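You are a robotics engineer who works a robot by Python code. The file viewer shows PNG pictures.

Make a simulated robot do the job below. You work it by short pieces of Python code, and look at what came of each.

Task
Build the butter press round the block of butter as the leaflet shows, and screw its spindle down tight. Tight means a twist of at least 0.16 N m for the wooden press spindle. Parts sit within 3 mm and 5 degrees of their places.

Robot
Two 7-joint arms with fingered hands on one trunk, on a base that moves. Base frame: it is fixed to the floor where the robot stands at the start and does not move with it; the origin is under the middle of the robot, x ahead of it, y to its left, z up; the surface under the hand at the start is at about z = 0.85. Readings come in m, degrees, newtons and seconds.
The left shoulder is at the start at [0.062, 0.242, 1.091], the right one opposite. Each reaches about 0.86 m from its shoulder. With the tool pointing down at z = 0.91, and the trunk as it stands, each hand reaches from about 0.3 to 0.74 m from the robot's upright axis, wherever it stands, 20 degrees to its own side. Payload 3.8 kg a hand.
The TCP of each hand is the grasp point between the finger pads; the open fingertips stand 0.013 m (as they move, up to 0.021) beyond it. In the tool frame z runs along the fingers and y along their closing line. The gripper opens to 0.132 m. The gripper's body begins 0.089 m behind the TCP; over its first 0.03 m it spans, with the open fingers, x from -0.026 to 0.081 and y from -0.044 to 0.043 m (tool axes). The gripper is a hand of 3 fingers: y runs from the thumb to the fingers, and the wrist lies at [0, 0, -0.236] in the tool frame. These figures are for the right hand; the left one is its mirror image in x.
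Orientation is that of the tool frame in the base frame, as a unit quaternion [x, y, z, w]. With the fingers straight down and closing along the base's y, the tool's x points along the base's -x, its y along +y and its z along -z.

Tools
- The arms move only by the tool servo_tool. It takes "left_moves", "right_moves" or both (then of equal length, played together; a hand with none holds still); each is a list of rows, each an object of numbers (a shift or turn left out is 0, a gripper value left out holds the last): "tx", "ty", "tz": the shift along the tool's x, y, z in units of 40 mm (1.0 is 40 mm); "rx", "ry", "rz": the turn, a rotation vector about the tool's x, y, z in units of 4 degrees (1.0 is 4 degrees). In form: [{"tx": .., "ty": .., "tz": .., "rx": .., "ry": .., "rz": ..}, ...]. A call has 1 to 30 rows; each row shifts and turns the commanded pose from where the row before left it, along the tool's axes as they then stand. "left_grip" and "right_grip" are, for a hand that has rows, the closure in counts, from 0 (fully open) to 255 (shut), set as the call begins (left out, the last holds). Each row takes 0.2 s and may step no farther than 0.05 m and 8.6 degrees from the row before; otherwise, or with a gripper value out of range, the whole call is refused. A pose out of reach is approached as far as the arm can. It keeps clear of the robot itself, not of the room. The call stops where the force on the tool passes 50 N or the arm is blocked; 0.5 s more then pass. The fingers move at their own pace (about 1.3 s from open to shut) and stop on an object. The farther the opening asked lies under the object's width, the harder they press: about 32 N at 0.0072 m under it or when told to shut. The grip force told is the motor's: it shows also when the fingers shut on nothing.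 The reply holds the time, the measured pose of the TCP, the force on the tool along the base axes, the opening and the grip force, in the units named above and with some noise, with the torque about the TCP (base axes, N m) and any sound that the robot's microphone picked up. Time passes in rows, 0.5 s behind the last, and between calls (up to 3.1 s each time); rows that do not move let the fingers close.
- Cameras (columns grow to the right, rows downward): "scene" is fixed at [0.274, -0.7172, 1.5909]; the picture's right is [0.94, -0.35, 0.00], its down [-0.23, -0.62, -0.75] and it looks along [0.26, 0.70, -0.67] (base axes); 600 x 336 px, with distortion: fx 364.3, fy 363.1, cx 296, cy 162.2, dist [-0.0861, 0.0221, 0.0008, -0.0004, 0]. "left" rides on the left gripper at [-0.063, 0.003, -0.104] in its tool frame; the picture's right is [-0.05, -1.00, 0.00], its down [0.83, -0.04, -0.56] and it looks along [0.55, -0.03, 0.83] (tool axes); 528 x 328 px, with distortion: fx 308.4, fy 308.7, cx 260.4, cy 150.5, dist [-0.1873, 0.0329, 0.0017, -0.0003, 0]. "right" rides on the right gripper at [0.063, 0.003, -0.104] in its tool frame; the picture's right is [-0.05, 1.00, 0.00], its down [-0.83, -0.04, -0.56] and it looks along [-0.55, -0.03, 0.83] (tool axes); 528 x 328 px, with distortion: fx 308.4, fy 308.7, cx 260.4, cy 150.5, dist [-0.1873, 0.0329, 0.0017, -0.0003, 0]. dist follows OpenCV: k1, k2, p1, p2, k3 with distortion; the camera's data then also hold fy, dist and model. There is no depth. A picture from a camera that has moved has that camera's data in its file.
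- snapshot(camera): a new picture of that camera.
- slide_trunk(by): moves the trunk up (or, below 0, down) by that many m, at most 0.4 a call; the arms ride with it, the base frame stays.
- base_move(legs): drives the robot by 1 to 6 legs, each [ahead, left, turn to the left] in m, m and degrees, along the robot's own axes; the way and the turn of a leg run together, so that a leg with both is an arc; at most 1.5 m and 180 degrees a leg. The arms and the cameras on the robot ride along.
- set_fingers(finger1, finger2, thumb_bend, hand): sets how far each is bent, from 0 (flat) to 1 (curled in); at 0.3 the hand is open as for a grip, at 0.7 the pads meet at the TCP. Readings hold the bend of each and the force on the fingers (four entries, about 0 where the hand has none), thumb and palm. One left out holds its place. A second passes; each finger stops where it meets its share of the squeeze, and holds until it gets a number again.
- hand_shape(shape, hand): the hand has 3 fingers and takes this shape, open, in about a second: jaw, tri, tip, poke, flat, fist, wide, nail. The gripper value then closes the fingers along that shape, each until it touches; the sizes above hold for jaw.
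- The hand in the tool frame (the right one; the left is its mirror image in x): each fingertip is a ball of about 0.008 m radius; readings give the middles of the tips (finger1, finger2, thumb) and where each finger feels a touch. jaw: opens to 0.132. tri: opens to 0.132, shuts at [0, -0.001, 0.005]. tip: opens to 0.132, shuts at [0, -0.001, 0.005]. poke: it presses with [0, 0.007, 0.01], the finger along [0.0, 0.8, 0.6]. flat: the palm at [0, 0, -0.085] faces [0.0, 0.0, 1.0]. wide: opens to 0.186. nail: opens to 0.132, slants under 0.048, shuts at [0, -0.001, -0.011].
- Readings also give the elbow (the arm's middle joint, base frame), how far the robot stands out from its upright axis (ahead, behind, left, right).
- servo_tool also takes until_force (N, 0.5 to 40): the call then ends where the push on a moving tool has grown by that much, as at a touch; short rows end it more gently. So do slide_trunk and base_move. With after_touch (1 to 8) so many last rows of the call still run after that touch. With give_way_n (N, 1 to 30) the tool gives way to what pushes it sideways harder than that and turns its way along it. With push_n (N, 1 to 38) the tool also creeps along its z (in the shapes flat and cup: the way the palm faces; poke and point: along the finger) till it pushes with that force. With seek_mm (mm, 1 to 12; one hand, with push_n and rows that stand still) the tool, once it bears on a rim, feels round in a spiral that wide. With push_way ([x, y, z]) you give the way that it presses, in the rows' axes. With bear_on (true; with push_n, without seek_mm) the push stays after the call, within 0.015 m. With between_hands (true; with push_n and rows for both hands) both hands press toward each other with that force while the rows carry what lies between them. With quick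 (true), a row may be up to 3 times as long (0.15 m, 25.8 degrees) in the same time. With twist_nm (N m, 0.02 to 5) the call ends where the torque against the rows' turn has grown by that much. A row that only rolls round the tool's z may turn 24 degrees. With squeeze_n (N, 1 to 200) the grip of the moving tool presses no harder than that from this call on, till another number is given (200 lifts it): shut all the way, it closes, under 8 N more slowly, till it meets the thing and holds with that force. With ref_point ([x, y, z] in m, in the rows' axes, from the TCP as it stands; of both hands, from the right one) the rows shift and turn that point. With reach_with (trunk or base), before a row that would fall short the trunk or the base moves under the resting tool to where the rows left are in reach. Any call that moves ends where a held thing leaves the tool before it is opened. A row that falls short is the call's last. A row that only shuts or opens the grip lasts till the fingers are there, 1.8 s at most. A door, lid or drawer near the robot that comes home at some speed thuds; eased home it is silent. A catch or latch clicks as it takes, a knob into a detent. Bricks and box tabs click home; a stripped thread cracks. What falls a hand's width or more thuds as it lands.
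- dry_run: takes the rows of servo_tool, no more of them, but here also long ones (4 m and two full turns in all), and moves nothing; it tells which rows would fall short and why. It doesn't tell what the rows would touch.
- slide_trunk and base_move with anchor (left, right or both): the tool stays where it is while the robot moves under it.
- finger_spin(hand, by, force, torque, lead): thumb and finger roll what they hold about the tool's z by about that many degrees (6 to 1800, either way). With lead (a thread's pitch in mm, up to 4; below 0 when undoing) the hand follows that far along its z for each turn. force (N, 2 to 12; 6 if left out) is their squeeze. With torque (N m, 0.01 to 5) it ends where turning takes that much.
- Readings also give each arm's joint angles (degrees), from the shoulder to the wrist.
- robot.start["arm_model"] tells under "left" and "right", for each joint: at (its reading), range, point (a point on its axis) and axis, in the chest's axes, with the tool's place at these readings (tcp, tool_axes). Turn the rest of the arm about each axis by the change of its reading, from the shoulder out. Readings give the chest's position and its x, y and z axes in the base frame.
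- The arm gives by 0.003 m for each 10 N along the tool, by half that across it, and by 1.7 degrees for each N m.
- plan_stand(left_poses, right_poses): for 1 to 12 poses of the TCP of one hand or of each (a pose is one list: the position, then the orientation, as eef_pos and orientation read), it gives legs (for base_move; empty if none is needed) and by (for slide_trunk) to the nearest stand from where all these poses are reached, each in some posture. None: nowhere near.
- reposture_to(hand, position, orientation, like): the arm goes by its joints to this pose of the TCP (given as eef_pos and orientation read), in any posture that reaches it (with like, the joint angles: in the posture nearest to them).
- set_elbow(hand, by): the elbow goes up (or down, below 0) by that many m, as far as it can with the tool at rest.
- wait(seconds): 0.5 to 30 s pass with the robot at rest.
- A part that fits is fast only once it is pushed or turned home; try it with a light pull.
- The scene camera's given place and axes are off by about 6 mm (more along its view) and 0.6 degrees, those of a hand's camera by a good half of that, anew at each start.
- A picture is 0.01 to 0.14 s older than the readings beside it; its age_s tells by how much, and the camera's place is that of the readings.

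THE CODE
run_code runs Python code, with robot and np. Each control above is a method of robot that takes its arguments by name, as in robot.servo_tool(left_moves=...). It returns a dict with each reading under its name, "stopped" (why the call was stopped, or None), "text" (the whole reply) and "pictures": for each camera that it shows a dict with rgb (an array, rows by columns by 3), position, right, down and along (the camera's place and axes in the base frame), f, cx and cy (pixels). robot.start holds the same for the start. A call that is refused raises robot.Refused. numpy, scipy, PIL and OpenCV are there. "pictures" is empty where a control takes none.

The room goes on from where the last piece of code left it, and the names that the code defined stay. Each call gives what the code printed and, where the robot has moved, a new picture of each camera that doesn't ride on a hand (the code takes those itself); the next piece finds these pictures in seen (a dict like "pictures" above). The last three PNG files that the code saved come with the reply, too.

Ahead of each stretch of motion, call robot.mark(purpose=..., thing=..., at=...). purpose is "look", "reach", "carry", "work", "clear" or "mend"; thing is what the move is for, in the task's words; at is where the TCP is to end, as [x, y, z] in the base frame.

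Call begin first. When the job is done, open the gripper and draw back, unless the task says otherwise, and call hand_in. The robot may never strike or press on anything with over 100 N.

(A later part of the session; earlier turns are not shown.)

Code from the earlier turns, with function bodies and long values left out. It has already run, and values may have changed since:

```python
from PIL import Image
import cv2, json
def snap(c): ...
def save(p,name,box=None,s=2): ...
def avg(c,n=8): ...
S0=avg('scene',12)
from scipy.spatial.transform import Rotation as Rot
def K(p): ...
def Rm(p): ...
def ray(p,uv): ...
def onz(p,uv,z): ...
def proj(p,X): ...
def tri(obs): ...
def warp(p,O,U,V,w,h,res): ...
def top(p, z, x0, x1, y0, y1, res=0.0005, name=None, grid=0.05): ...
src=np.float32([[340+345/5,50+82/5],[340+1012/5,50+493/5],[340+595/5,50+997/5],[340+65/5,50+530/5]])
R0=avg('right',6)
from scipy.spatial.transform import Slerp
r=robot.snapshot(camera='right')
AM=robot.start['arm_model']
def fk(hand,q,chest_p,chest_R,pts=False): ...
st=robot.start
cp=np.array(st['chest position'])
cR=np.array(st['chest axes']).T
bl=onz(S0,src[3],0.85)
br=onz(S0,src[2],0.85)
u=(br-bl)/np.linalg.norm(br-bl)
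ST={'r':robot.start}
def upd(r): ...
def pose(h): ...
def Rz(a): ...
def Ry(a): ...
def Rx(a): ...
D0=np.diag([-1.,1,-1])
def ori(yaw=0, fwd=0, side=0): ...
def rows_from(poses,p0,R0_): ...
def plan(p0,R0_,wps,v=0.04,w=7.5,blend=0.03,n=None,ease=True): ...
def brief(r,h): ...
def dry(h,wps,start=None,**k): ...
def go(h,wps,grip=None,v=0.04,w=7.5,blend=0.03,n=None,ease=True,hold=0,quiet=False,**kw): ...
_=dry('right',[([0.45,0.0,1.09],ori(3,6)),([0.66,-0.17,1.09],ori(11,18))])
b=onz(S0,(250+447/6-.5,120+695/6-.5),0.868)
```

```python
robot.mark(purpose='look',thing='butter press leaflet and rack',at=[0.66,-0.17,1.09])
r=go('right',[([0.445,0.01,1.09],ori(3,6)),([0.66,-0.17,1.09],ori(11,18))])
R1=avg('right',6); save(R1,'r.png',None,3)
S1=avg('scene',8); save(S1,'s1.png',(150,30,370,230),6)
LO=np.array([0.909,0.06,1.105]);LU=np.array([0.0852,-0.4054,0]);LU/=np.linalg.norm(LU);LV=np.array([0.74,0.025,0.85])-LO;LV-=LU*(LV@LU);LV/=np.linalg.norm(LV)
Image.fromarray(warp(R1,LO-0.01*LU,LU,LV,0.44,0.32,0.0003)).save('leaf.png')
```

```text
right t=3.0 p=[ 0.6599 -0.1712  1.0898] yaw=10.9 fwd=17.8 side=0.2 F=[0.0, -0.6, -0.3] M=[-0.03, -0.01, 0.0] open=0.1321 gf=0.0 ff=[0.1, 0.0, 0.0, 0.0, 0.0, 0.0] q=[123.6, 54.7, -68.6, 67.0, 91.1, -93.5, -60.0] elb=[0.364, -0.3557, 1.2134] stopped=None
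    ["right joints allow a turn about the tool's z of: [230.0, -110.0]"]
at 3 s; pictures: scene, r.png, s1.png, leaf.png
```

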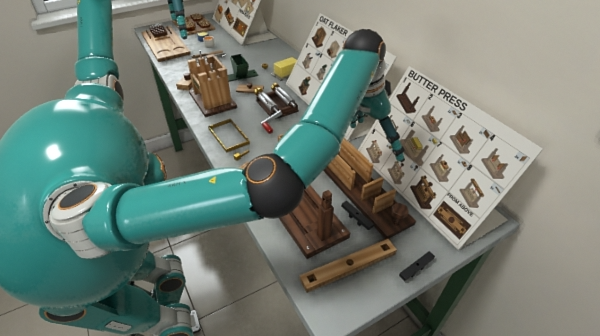

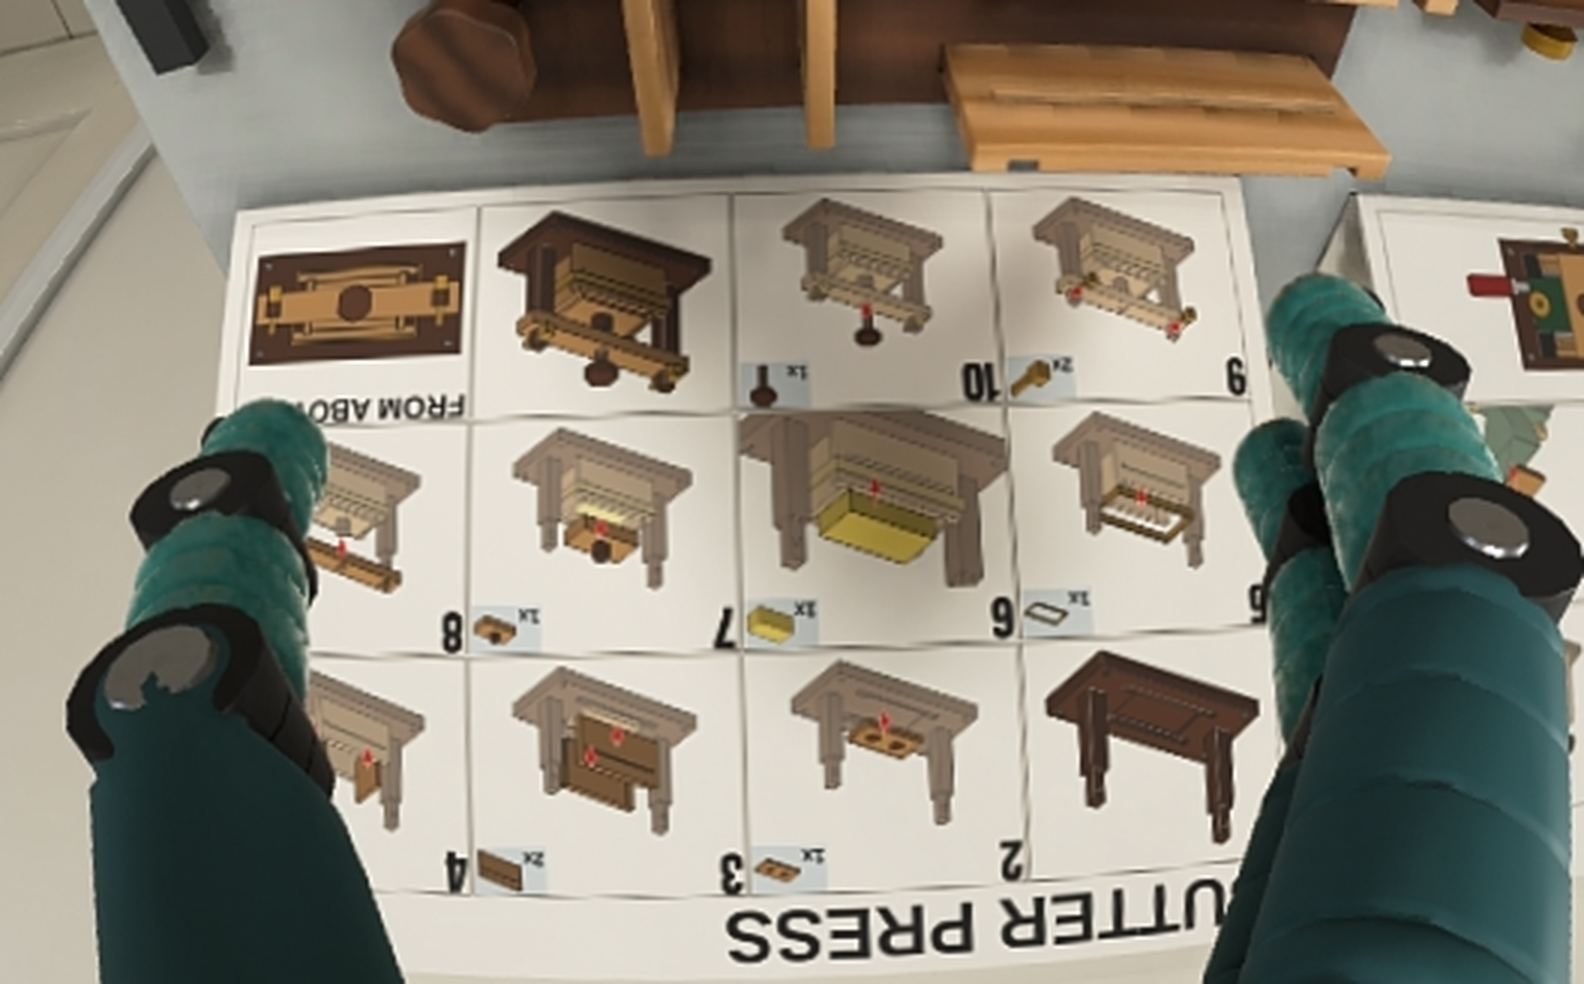

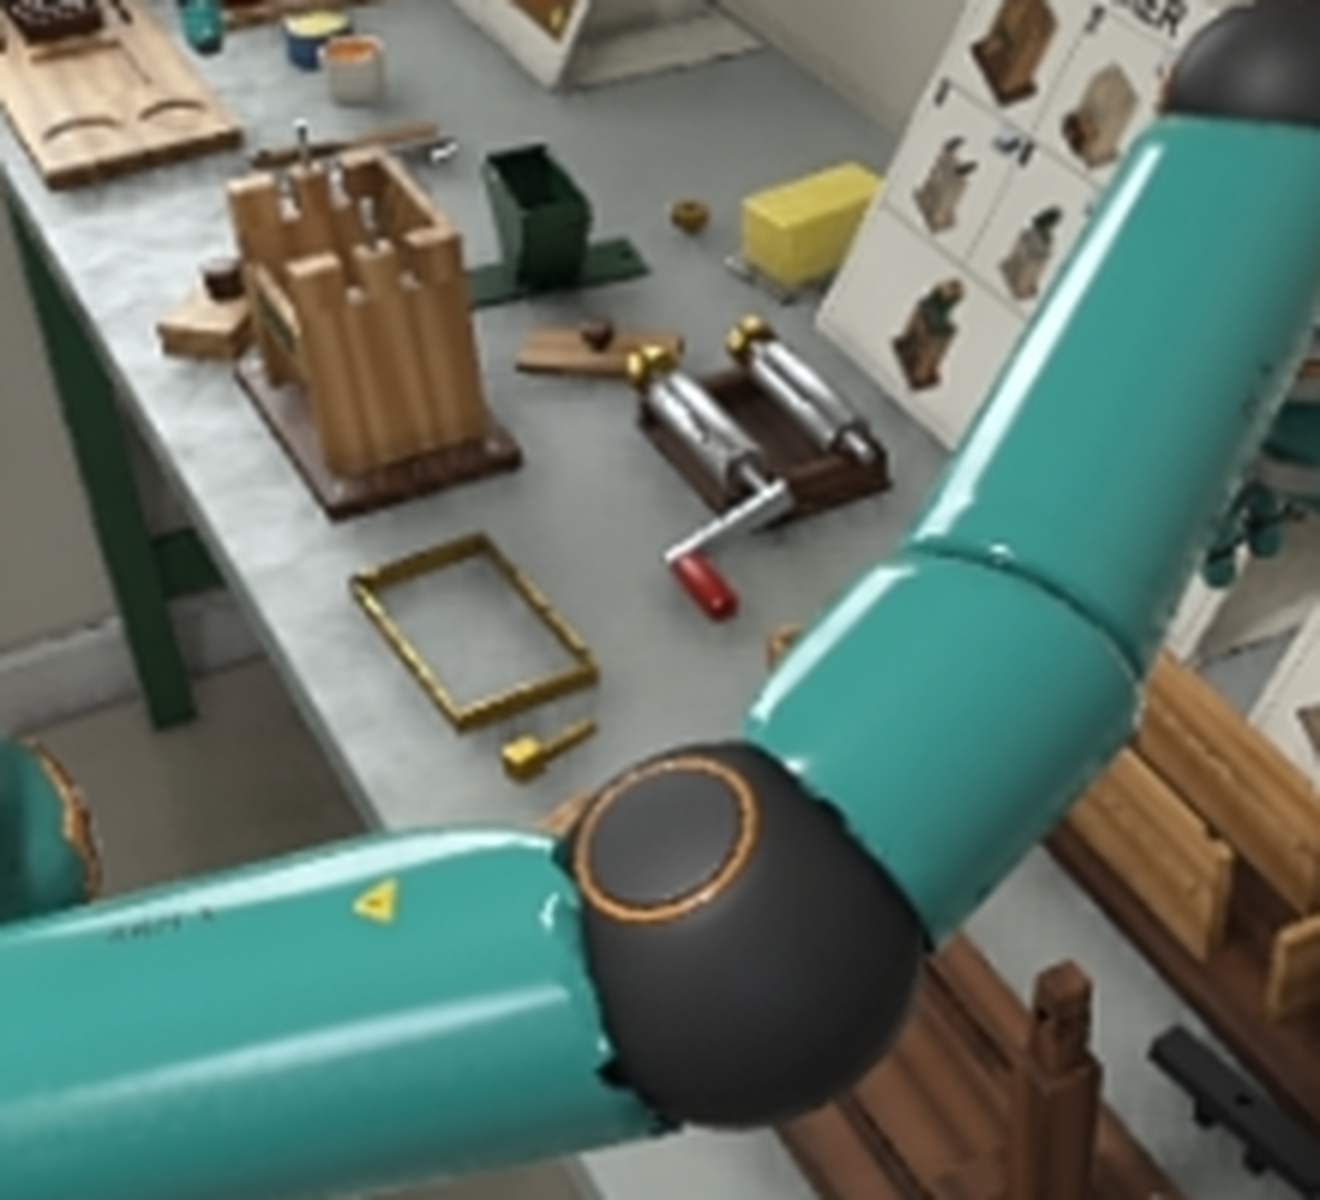

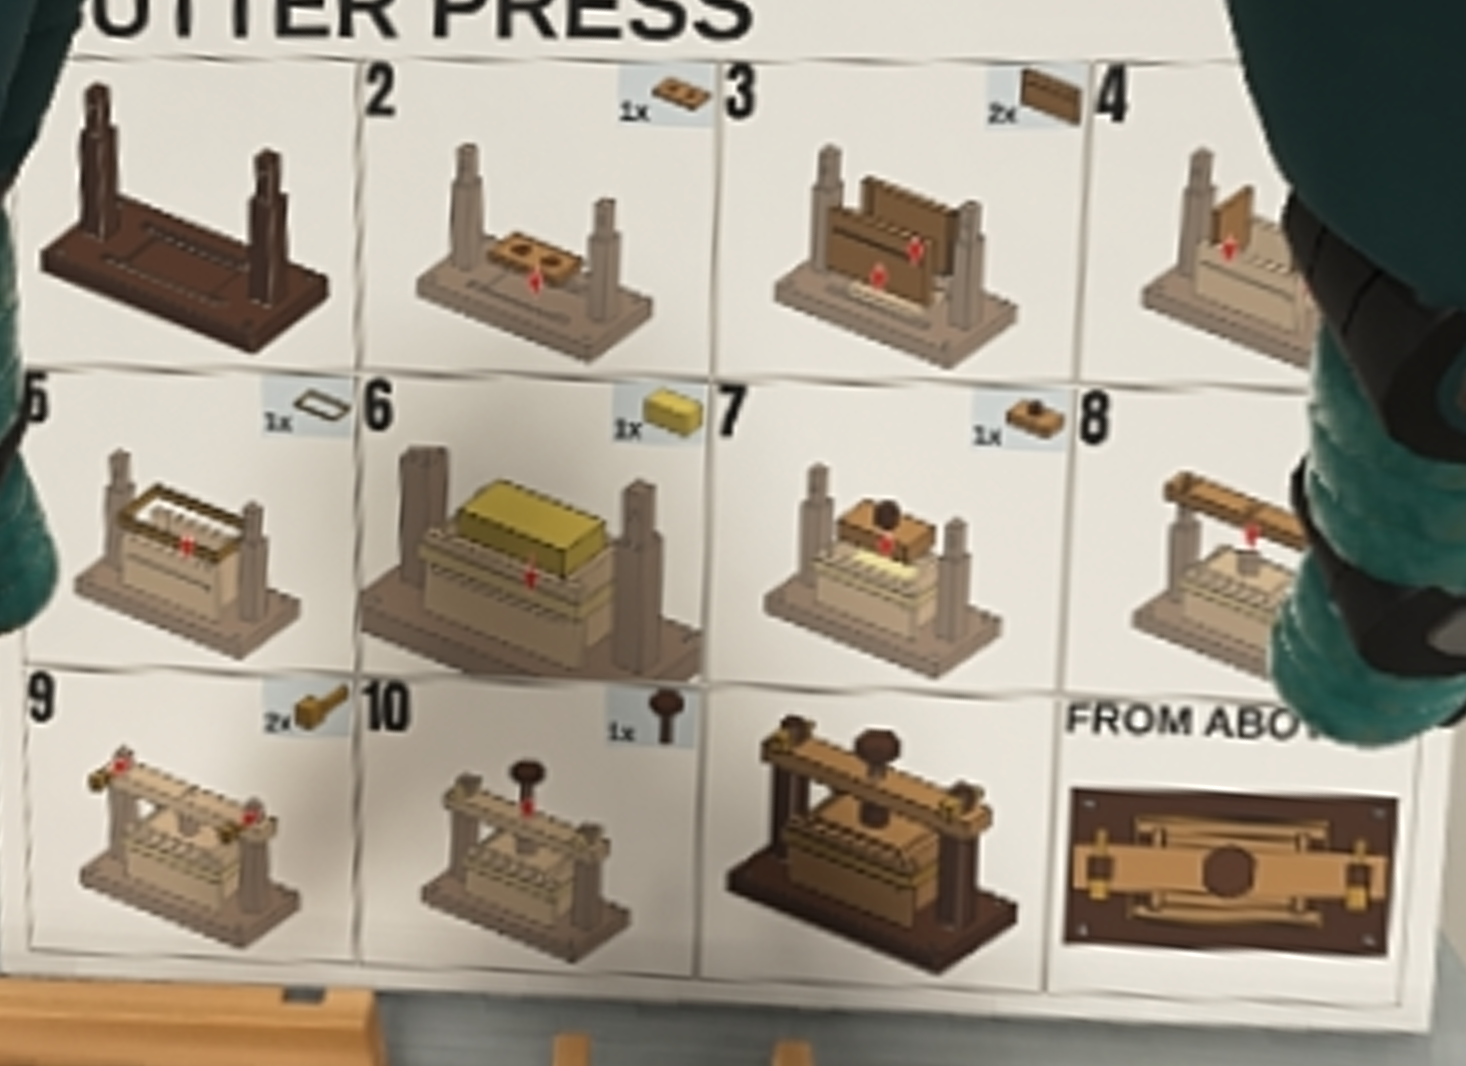

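```python
im=warp(R1,LO-0.01*LU+0.19*LV+0.21*LU,LU,LV,0.22,0.11,0.00014); Image.fromarray(im).save('leaf.png')
im=warp(R1,LO-0.01*LU+0.015*LV+0.0*LU,LU,LV,0.33,0.19,0.0002); Image.fromarray(im).save('leaf2.png')
im=Image.fromarray(R1['rgb']).crop((110,0,528,70)).rotate(180); im.resize((im.width*4,im.height*4),Image.LANCZOS).save('r.png')
```

```text
at 3 s; pictures: leaf.png, leaf2.png, r.png
```

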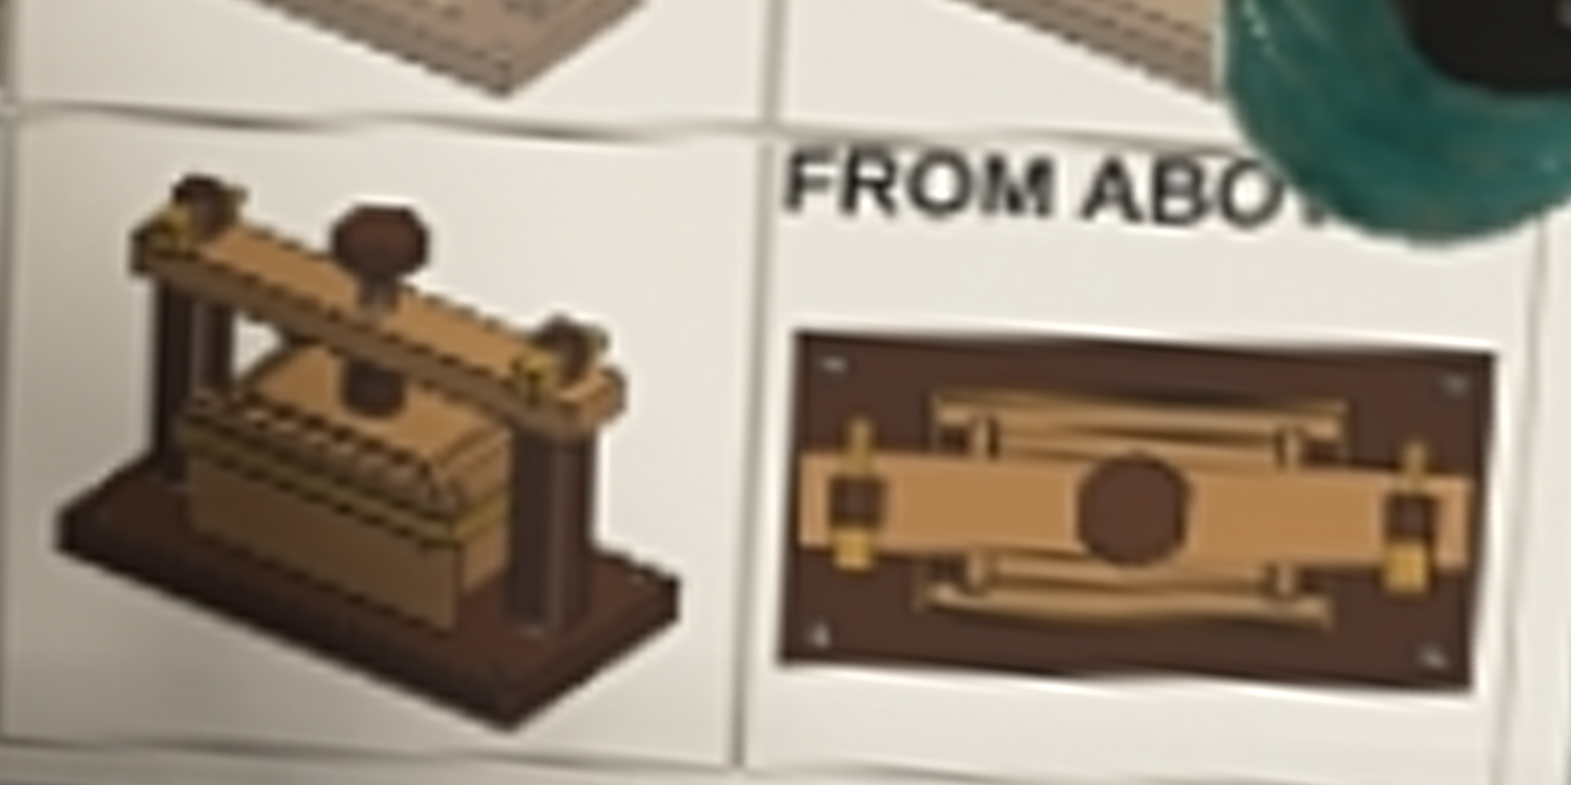

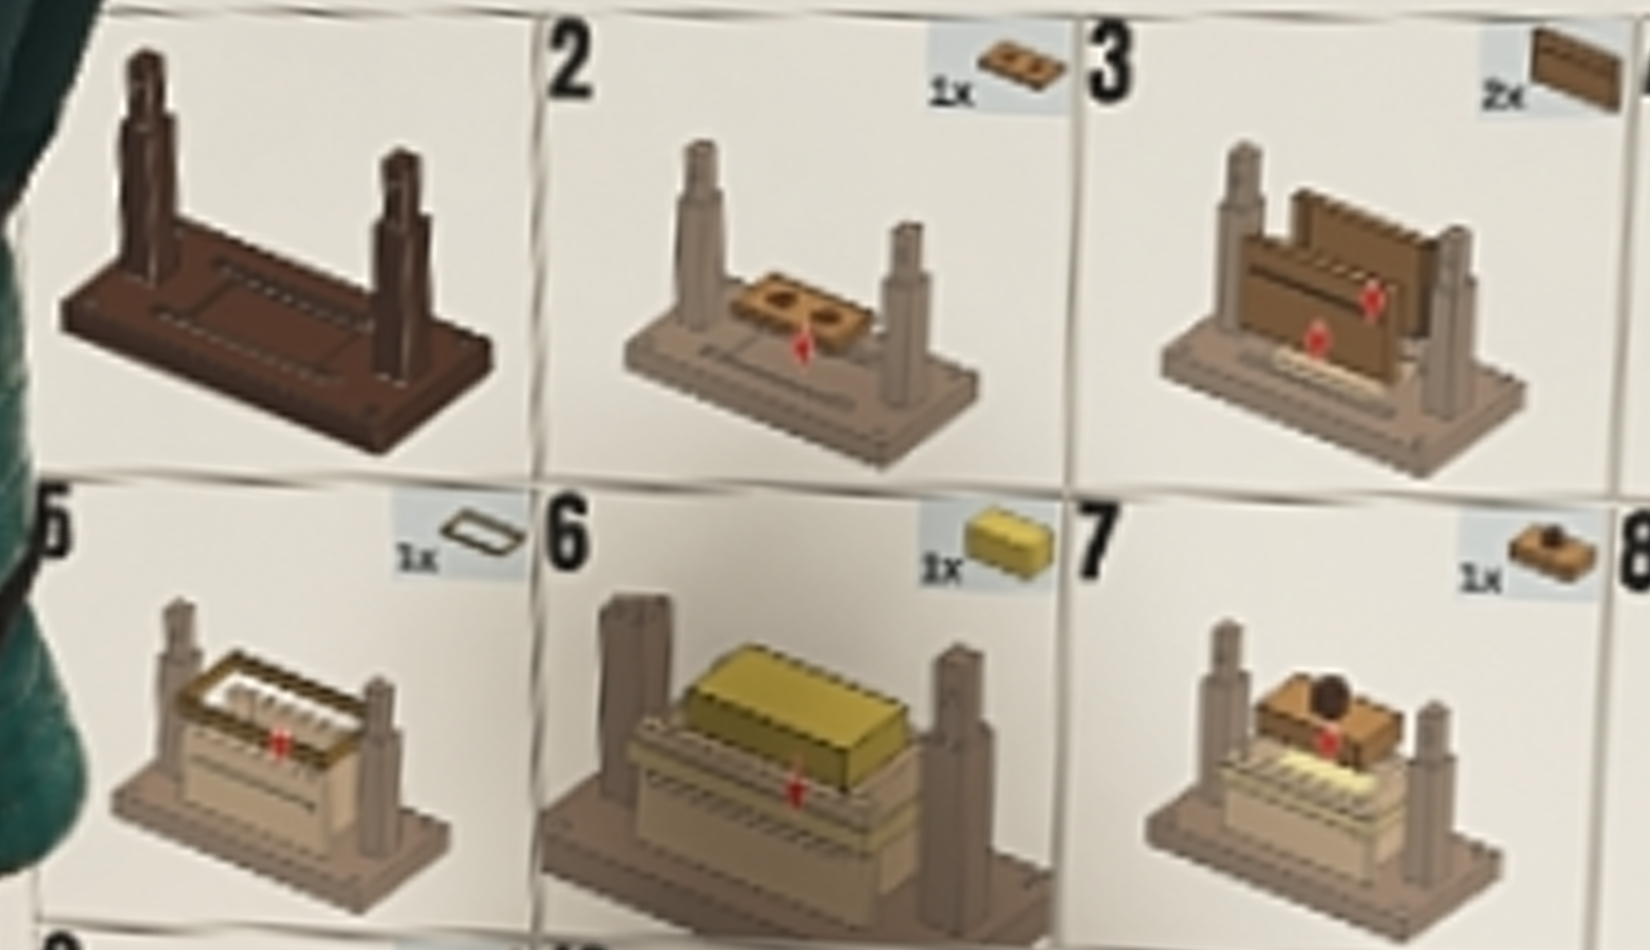

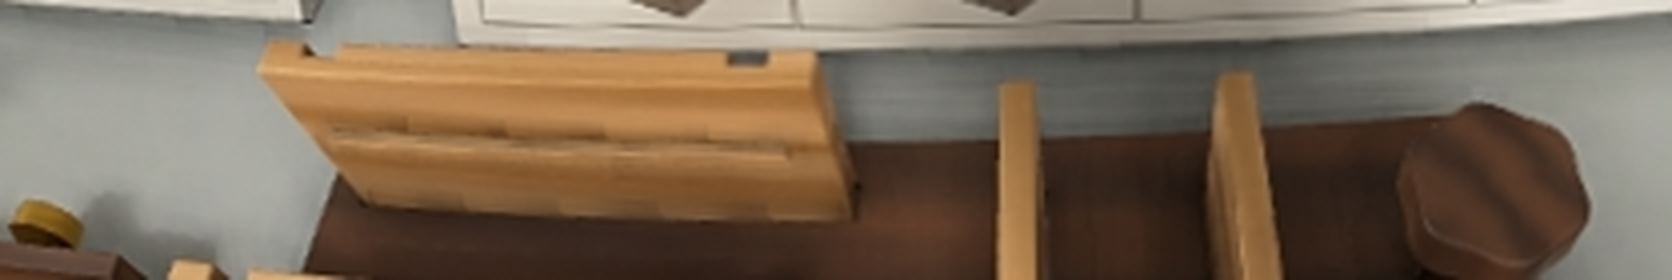

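```python
robot.mark(purpose='reach',thing='print plate of the butter press',at=[0.423,0.05,0.88])
r=go('right',[([0.47,-0.03,1.075],ori(-25,0))])
R2=avg('right',6); save(R2,'r.png',None,3)
_=top(R2,0.875,0.42,0.8,-0.33,0.08,0.0003,'t.png',grid=0.05)
```

```text
right t=4.9 p=[ 0.4695 -0.0291  1.0752] yaw=-25.2 fwd=0.4 side=0.2 F=[0.3, 0.0, -0.1] M=[-0.04, -0.02, -0.03] open=0.1321 gf=0.1 ff=[0.0, 0.0, 0.1, 0.0, 0.0, 0.0] q=[129.3, 46.1, -68.6, 89.9, 110.1, -103.2, 11.4] elb=[0.3706, -0.3025, 1.2347] stopped=None
    ["right joints allow a turn about the tool's z of: [170.0, -180.0]"]
at 5 s; pictures: scene, r.png, t.png
```

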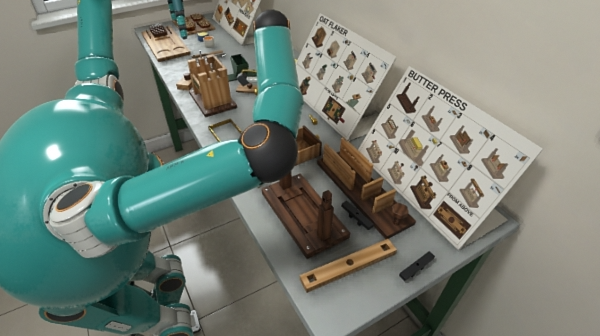

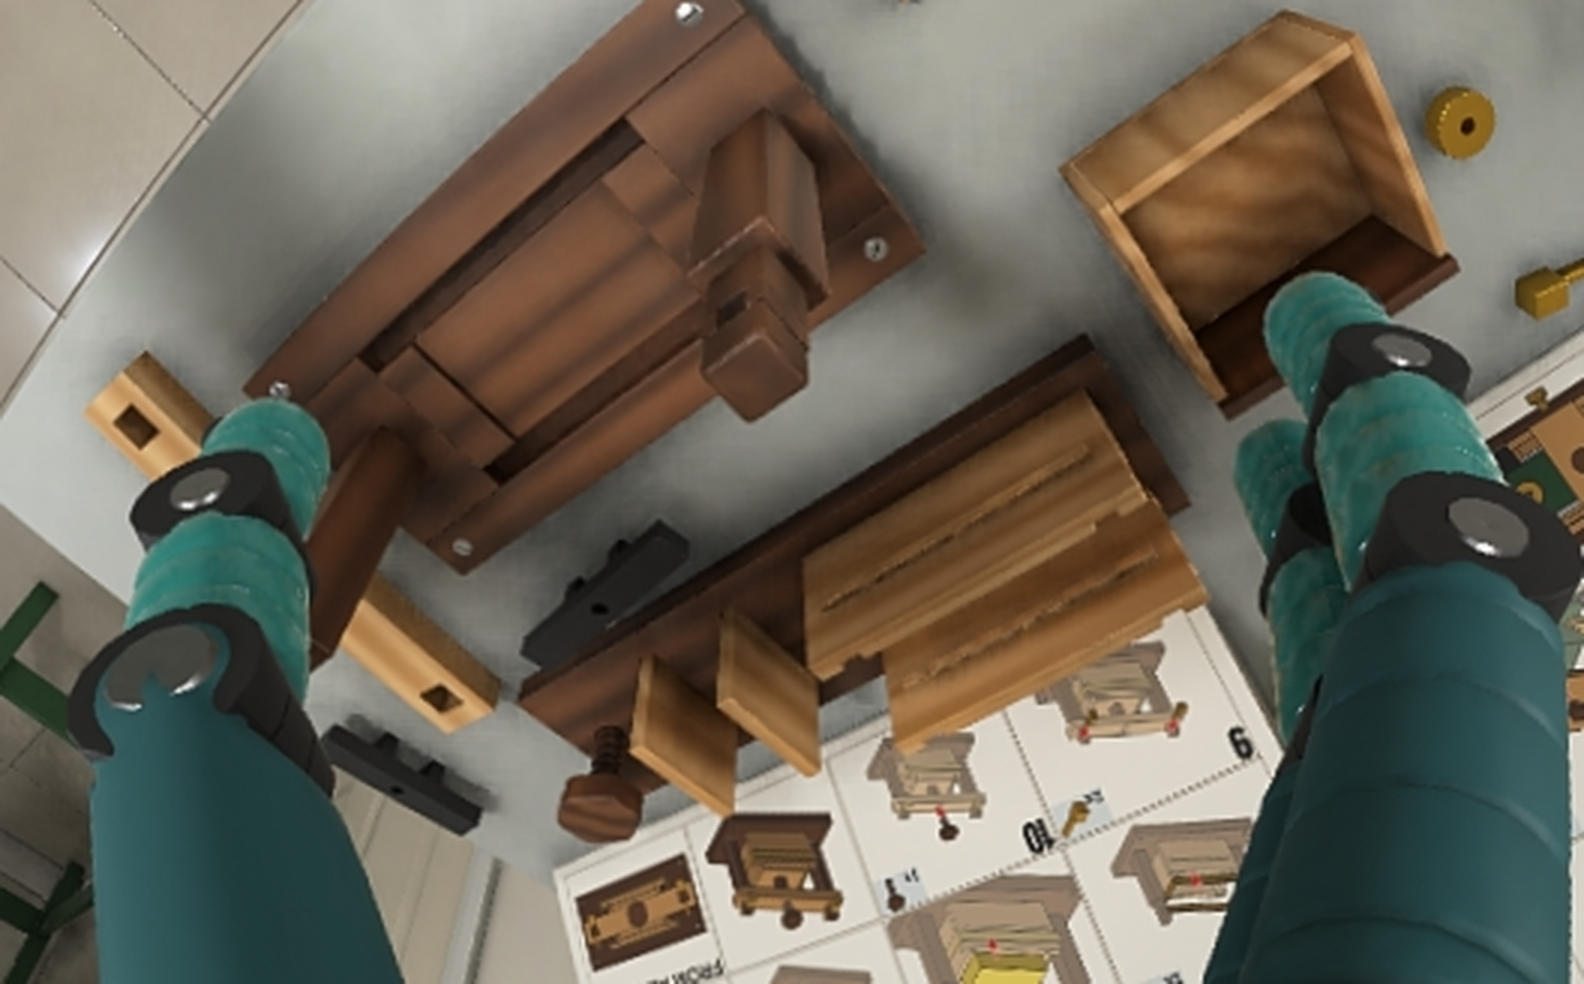

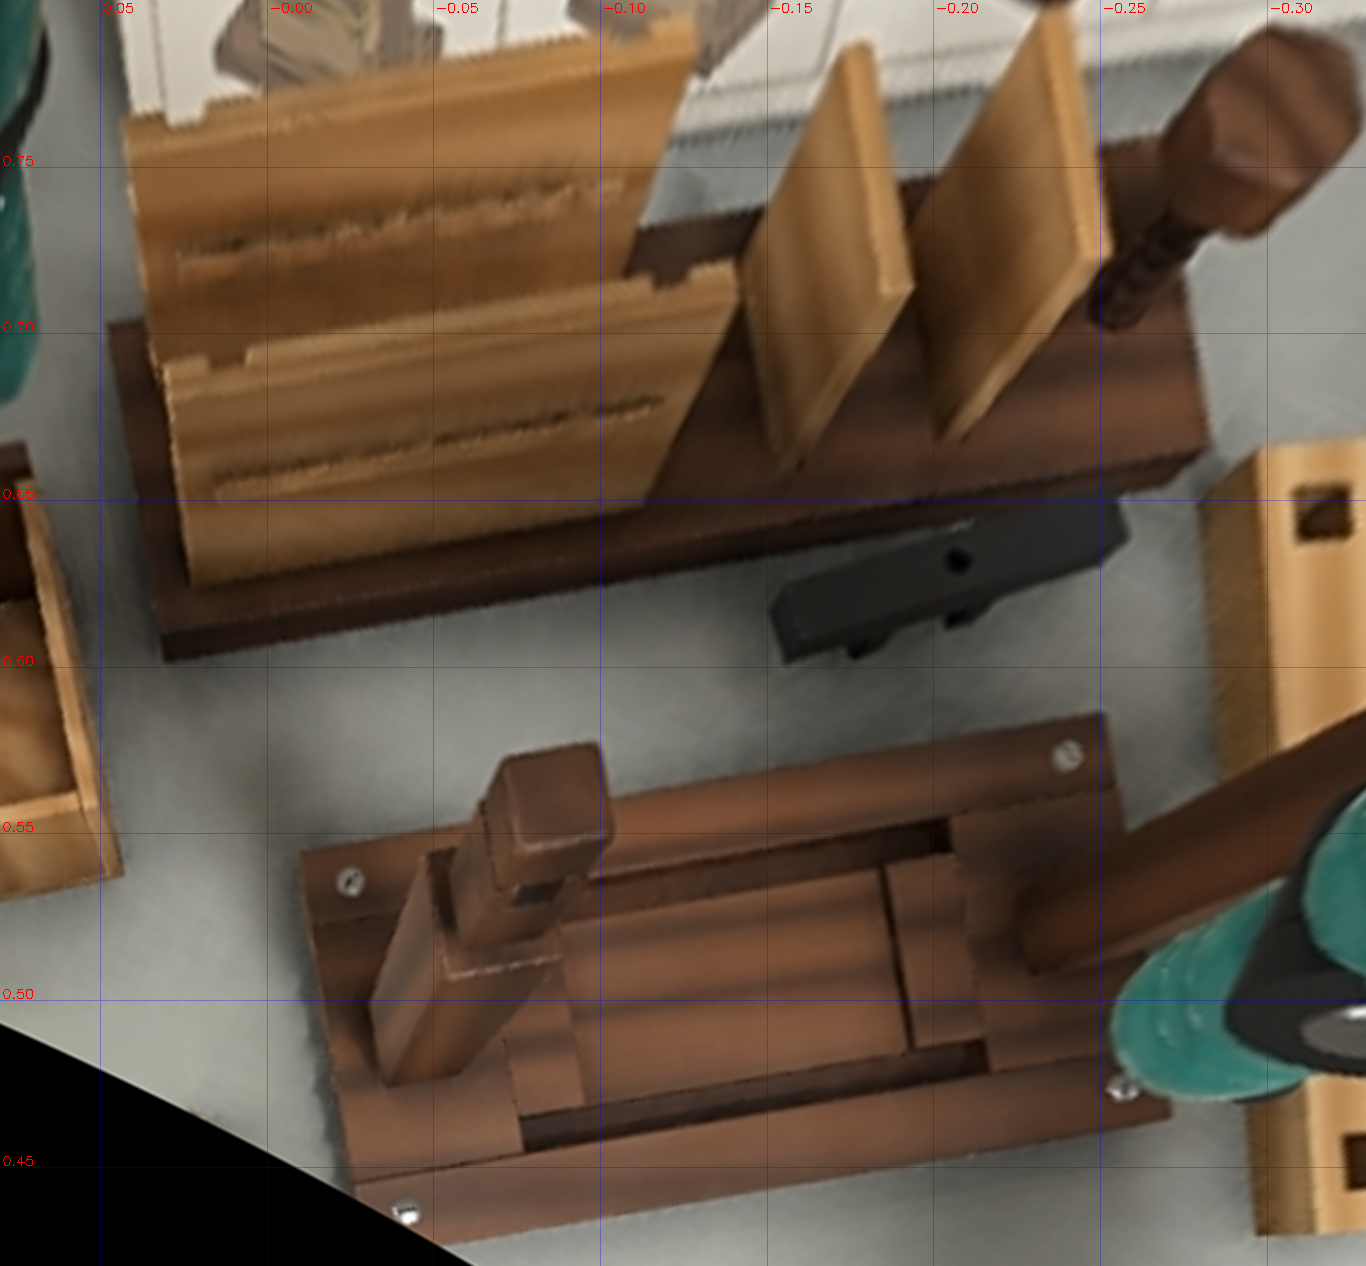

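```python
S2=avg('scene',8)
r=go('right',[([0.425,0.045,1.04],ori(-52)),([0.416,0.056,0.94],ori(-60))],grip=100)
print(r['right_fingertips'],r['right_bend'])
R3=avg('right',6); save(R3,'r.png',None,3)
_=top(R3,0.86,0.36,0.62,-0.28,0.12,0.00025,'t.png',grid=0.05)
```

```text
right t=6.9 p=[0.416  0.0546 0.9377] yaw=-59.7 fwd=-0.0 side=-0.4 F=[-1.0, -0.1, -0.8] M=[0.01, 0.0, -0.01] open=0.0798 gf=0.1 ff=[0.0, 0.0, 0.0, 0.1, 0.0, 0.1] q=[124.1, 33.9, -79.5, 98.6, 103.3, -86.1, 60.6] elb=[0.3947, -0.24, 1.1934] stopped=None
    ["right joints allow a turn about the tool's z of: [150.0, -230.0]"]
[[0.0119, 0.0471, 0.0048], [-0.0118, 0.0471, 0.0049], [0.0002, -0.0495, 0.004]] [0.46, 0.46, 0.46]
at 7 s; pictures: scene, r.png, t.png
```

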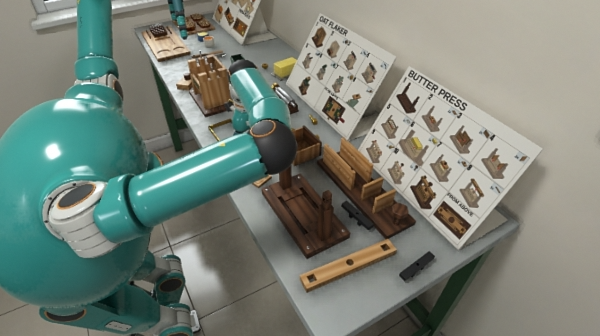

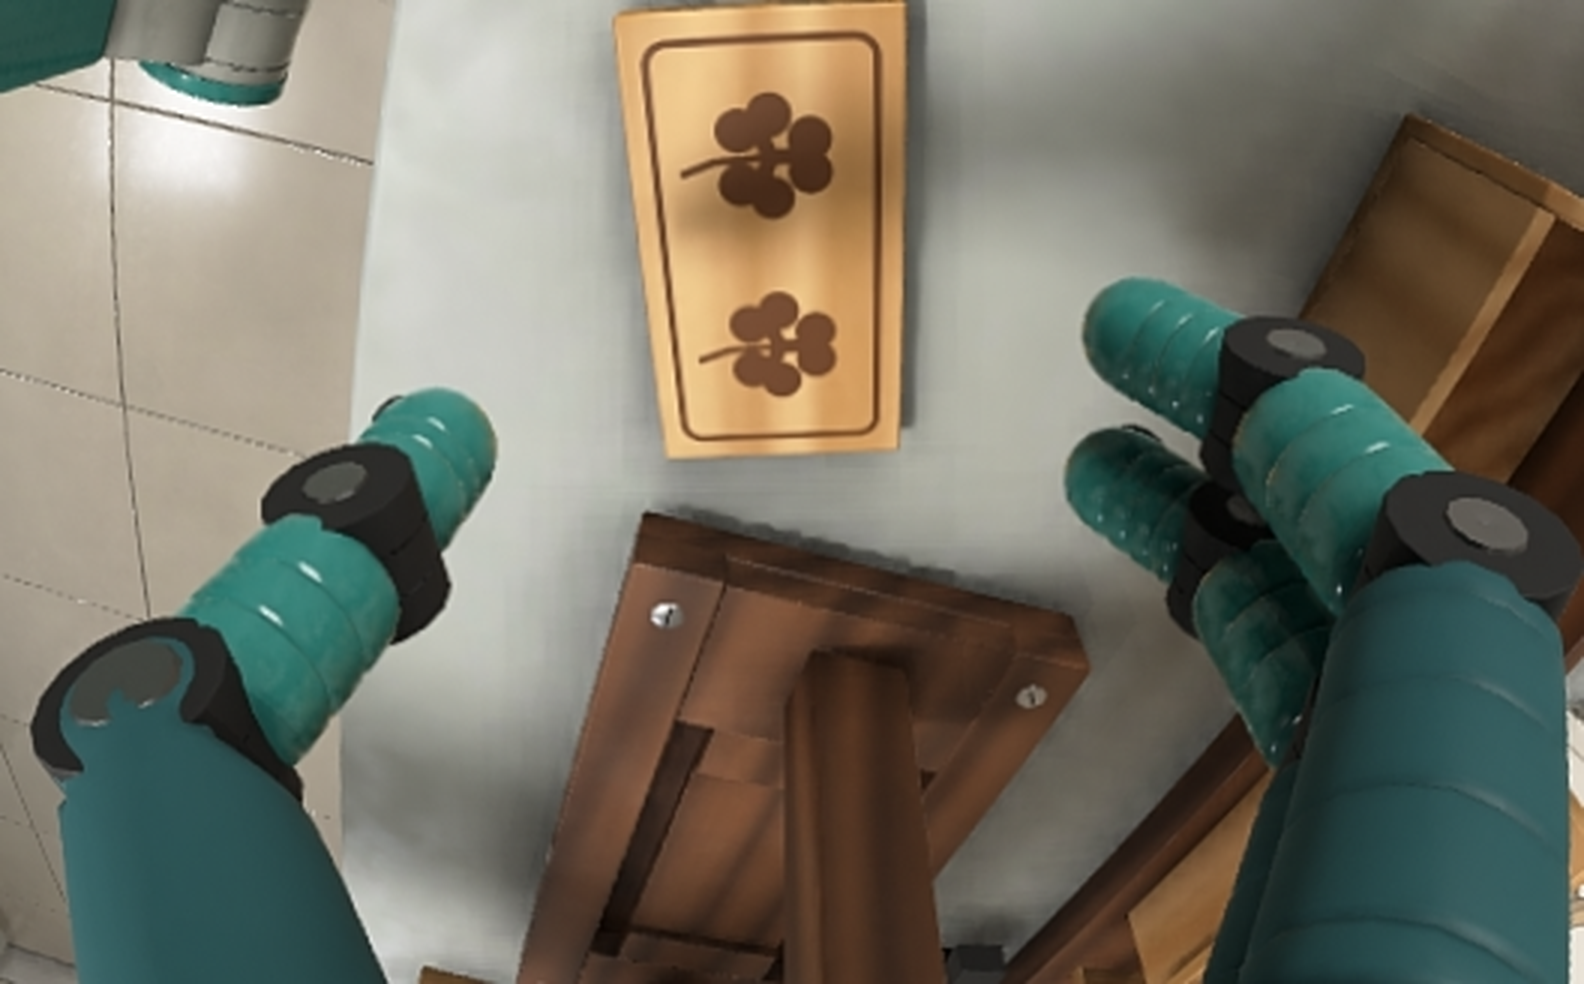

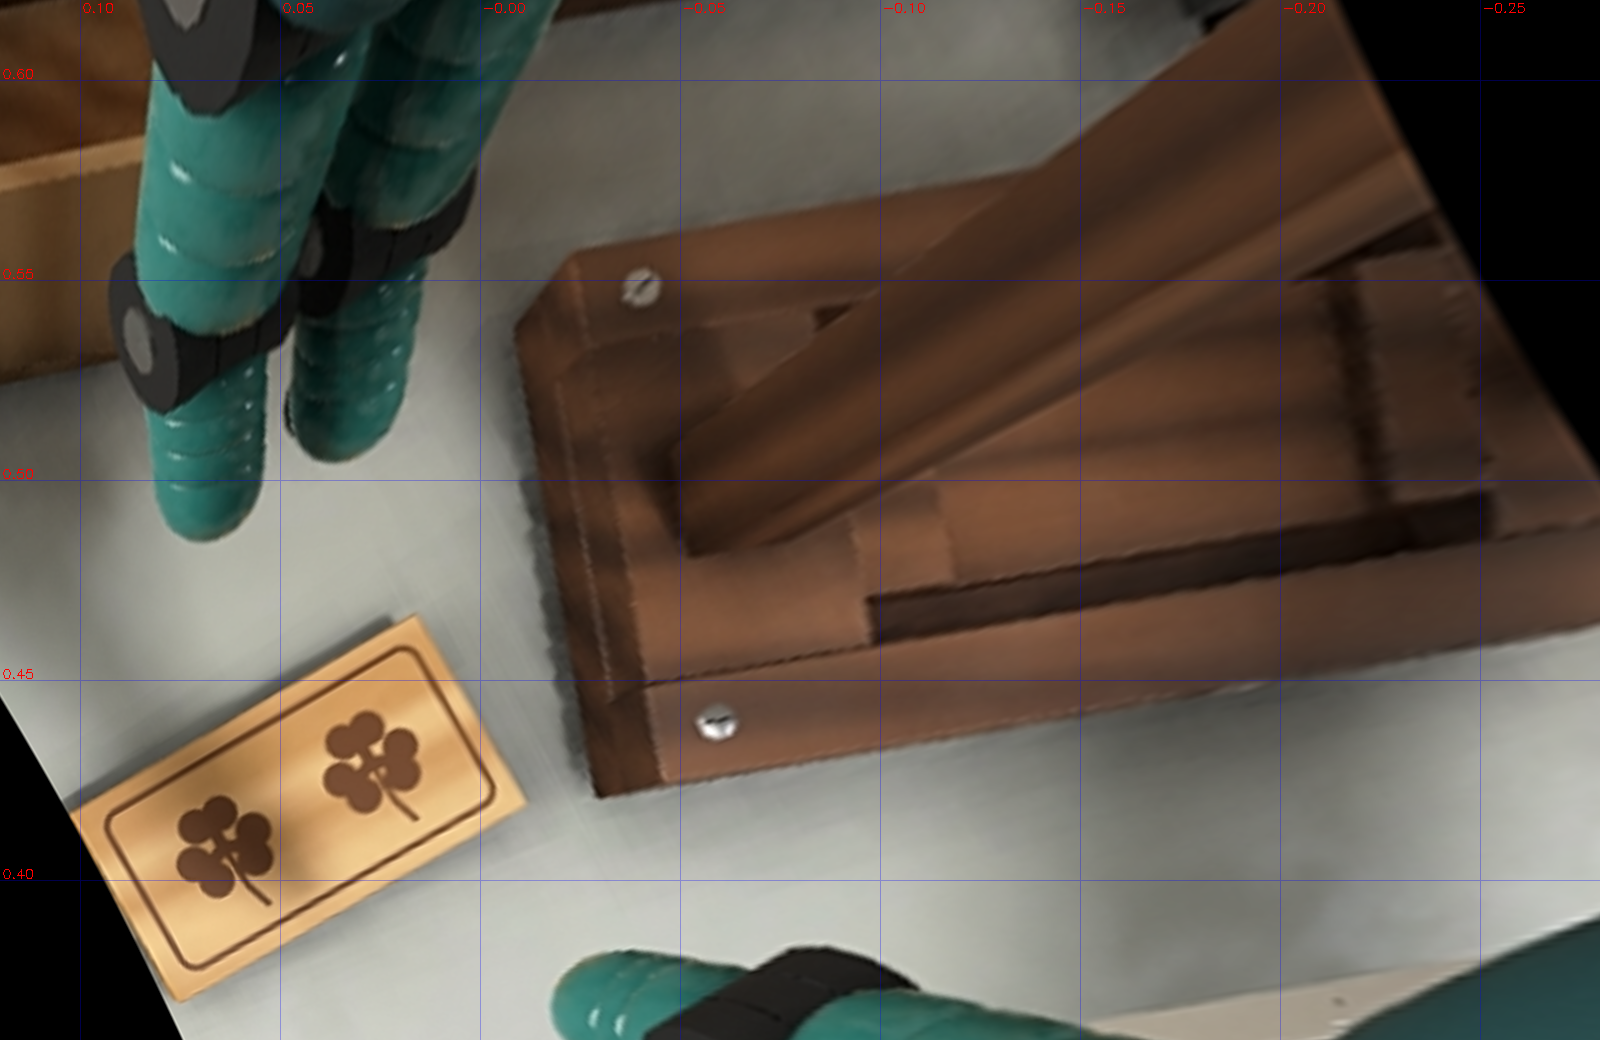

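```python
from PIL import ImageDraw
def mont(items,name,half=12,s=12,cols=5,gain=1.0):
    # items: (pic,(u,v),label); red cross at (u,v); ticks every pixel
    W=(2*half+1)*s; n=len(items); rows=(n+cols-1)//cols
    out=Image.new('RGB',(cols*(W+4),rows*(W+4)),(255,255,255))
    for i,(p,uv,lab) in enumerate(items):
        u,v=uv; g=(np.arange(W)-W/2+.5)/s
        mx,my=np.meshgrid((u+g).astype(np.float32),(v+g).astype(np.float32))
        im=cv2.remap(p['rgb'],mx,my,cv2.INTER_CUBIC).astype(float)
        lo,hi=np.percentile(im,0.5),np.percentile(im,99.5); im=np.clip((im-lo)/(hi-lo+1)*255,0,255).astype(np.uint8)
        im=Image.fromarray(im); d=ImageDraw.Draw(im); c=W/2
        for a,b in (((c-9,c),(c-3,c)),((c+3,c),(c+9,c)),((c,c-9),(c,c-3)),((c,c+3),(c,c+9))): d.line([a,b],fill=(0,255,0))
        d.text((2,2),f"{lab} {u:.1f},{v:.1f}",fill=(0,255,255))
        out.paste(im,((i%cols)*(W+4),(i//cols)*(W+4)))
    out.save(name)
def px(X,Y,s): return ((X+.5)/s-.5,(Y+.5)/s-.5)
PIC={'R0':R0,'R1':R1,'R2':R2,'R3':R3,'S':S2}
OB=[('R0','sNL',px(447,146,2.5)),('R0','sFL',px(546,421,2.5)),('R0','sFR',px(78,508,2.5)),
('R0','pNR',px(568,72,2.5)),('R0','pFR',px(668,215,2.5)),('R0','pFL',px(945,52,2.5)),('R0','nOL',px(348,212,2.5)),('R0','nIL',px(359,246,2.5)),('R0','nOR',px(23,316,2.5)),
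('R2','sNL',px(688,13,3)),('R2','sFL',px(876,248,3)),('R2','sFR',px(462,547,3)),('R2','sNR',px(280,391,3)),('R2','nOL',px(624,118,3)),('R2','nIL',px(641,143,3)),('R2','nOR',px(358,356,3)),('R2','nIR',px(377,374,3)),('R2','fOR',px(501,483,3)),('R2','fIR',px(483,466,3)),
('R3','sNL',px(667,615,3)),('R3','sFL',px(1031,696,3)),('R3','pNL',px(615,16,3)),('R3','pFL',px(905,2,3)),('R3','pFR',px(899,449,3)),('R3','pNR',px(668,459,3)),('R3','nOL',px(675,721,3)),('R3','nIL',px(713,729,3)),('R3','nOR',px(592,950,3)),('R3','nIR',px(619,955,3))]
mont([(PIC[a],uv,a+' '+b) for a,b,uv in OB],'m.png',half=10,s=12,cols=6)
CAMT={'right':(np.array([0.063,0.003,-0.104]),None),'left':(np.array([-0.063,0.003,-0.104]),None)}
p,R=np.array(robot.start['right_eef_pos']),Rot.from_quat(robot.start['right_orientation']).as_matrix()
P0=robot.start['pictures']; print(P0.keys())
print(R.T@(R0['position']-p), Rm(R0)@R)
p,R=pose('right'); print(R.T@(R3['position']-p), Rm(R3)@R)
for i in range(3):
    q=snap('right'); print(q['position'],q['along'],q['right'])
```

```text
dict_keys(['scene', 'right', 'left'])
[ 0.06329427  0.00292659 -0.1044    ] [[-5.24972970e-02  9.98597003e-01 -9.00000000e-04]
 [-8.29513341e-01 -4.41591133e-02 -5.56600000e-01]
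 [-5.55944088e-01 -2.85119441e-02  8.30800000e-01]]
[ 0.06308475  0.00371361 -0.10479916] [[-4.98777477e-02  9.98725243e-01  4.89122002e-04]
 [-8.30654105e-01 -4.12153467e-02 -5.55216681e-01]
 [-5.54615505e-01 -2.80926254e-02  8.31657494e-01]]
[0.3881 0.1113 1.0425] [ 0.2498 -0.4959 -0.8317] [ 0.8878  0.4601 -0.0077]
[0.3881 0.1113 1.0425] [ 0.2498 -0.4959 -0.8317] [ 0.8878  0.4601 -0.0077]
[0.3881 0.1113 1.0425] [ 0.2498 -0.4959 -0.8317] [ 0.8878  0.4601 -0.0077]
at 7 s; pictures: m.png
```

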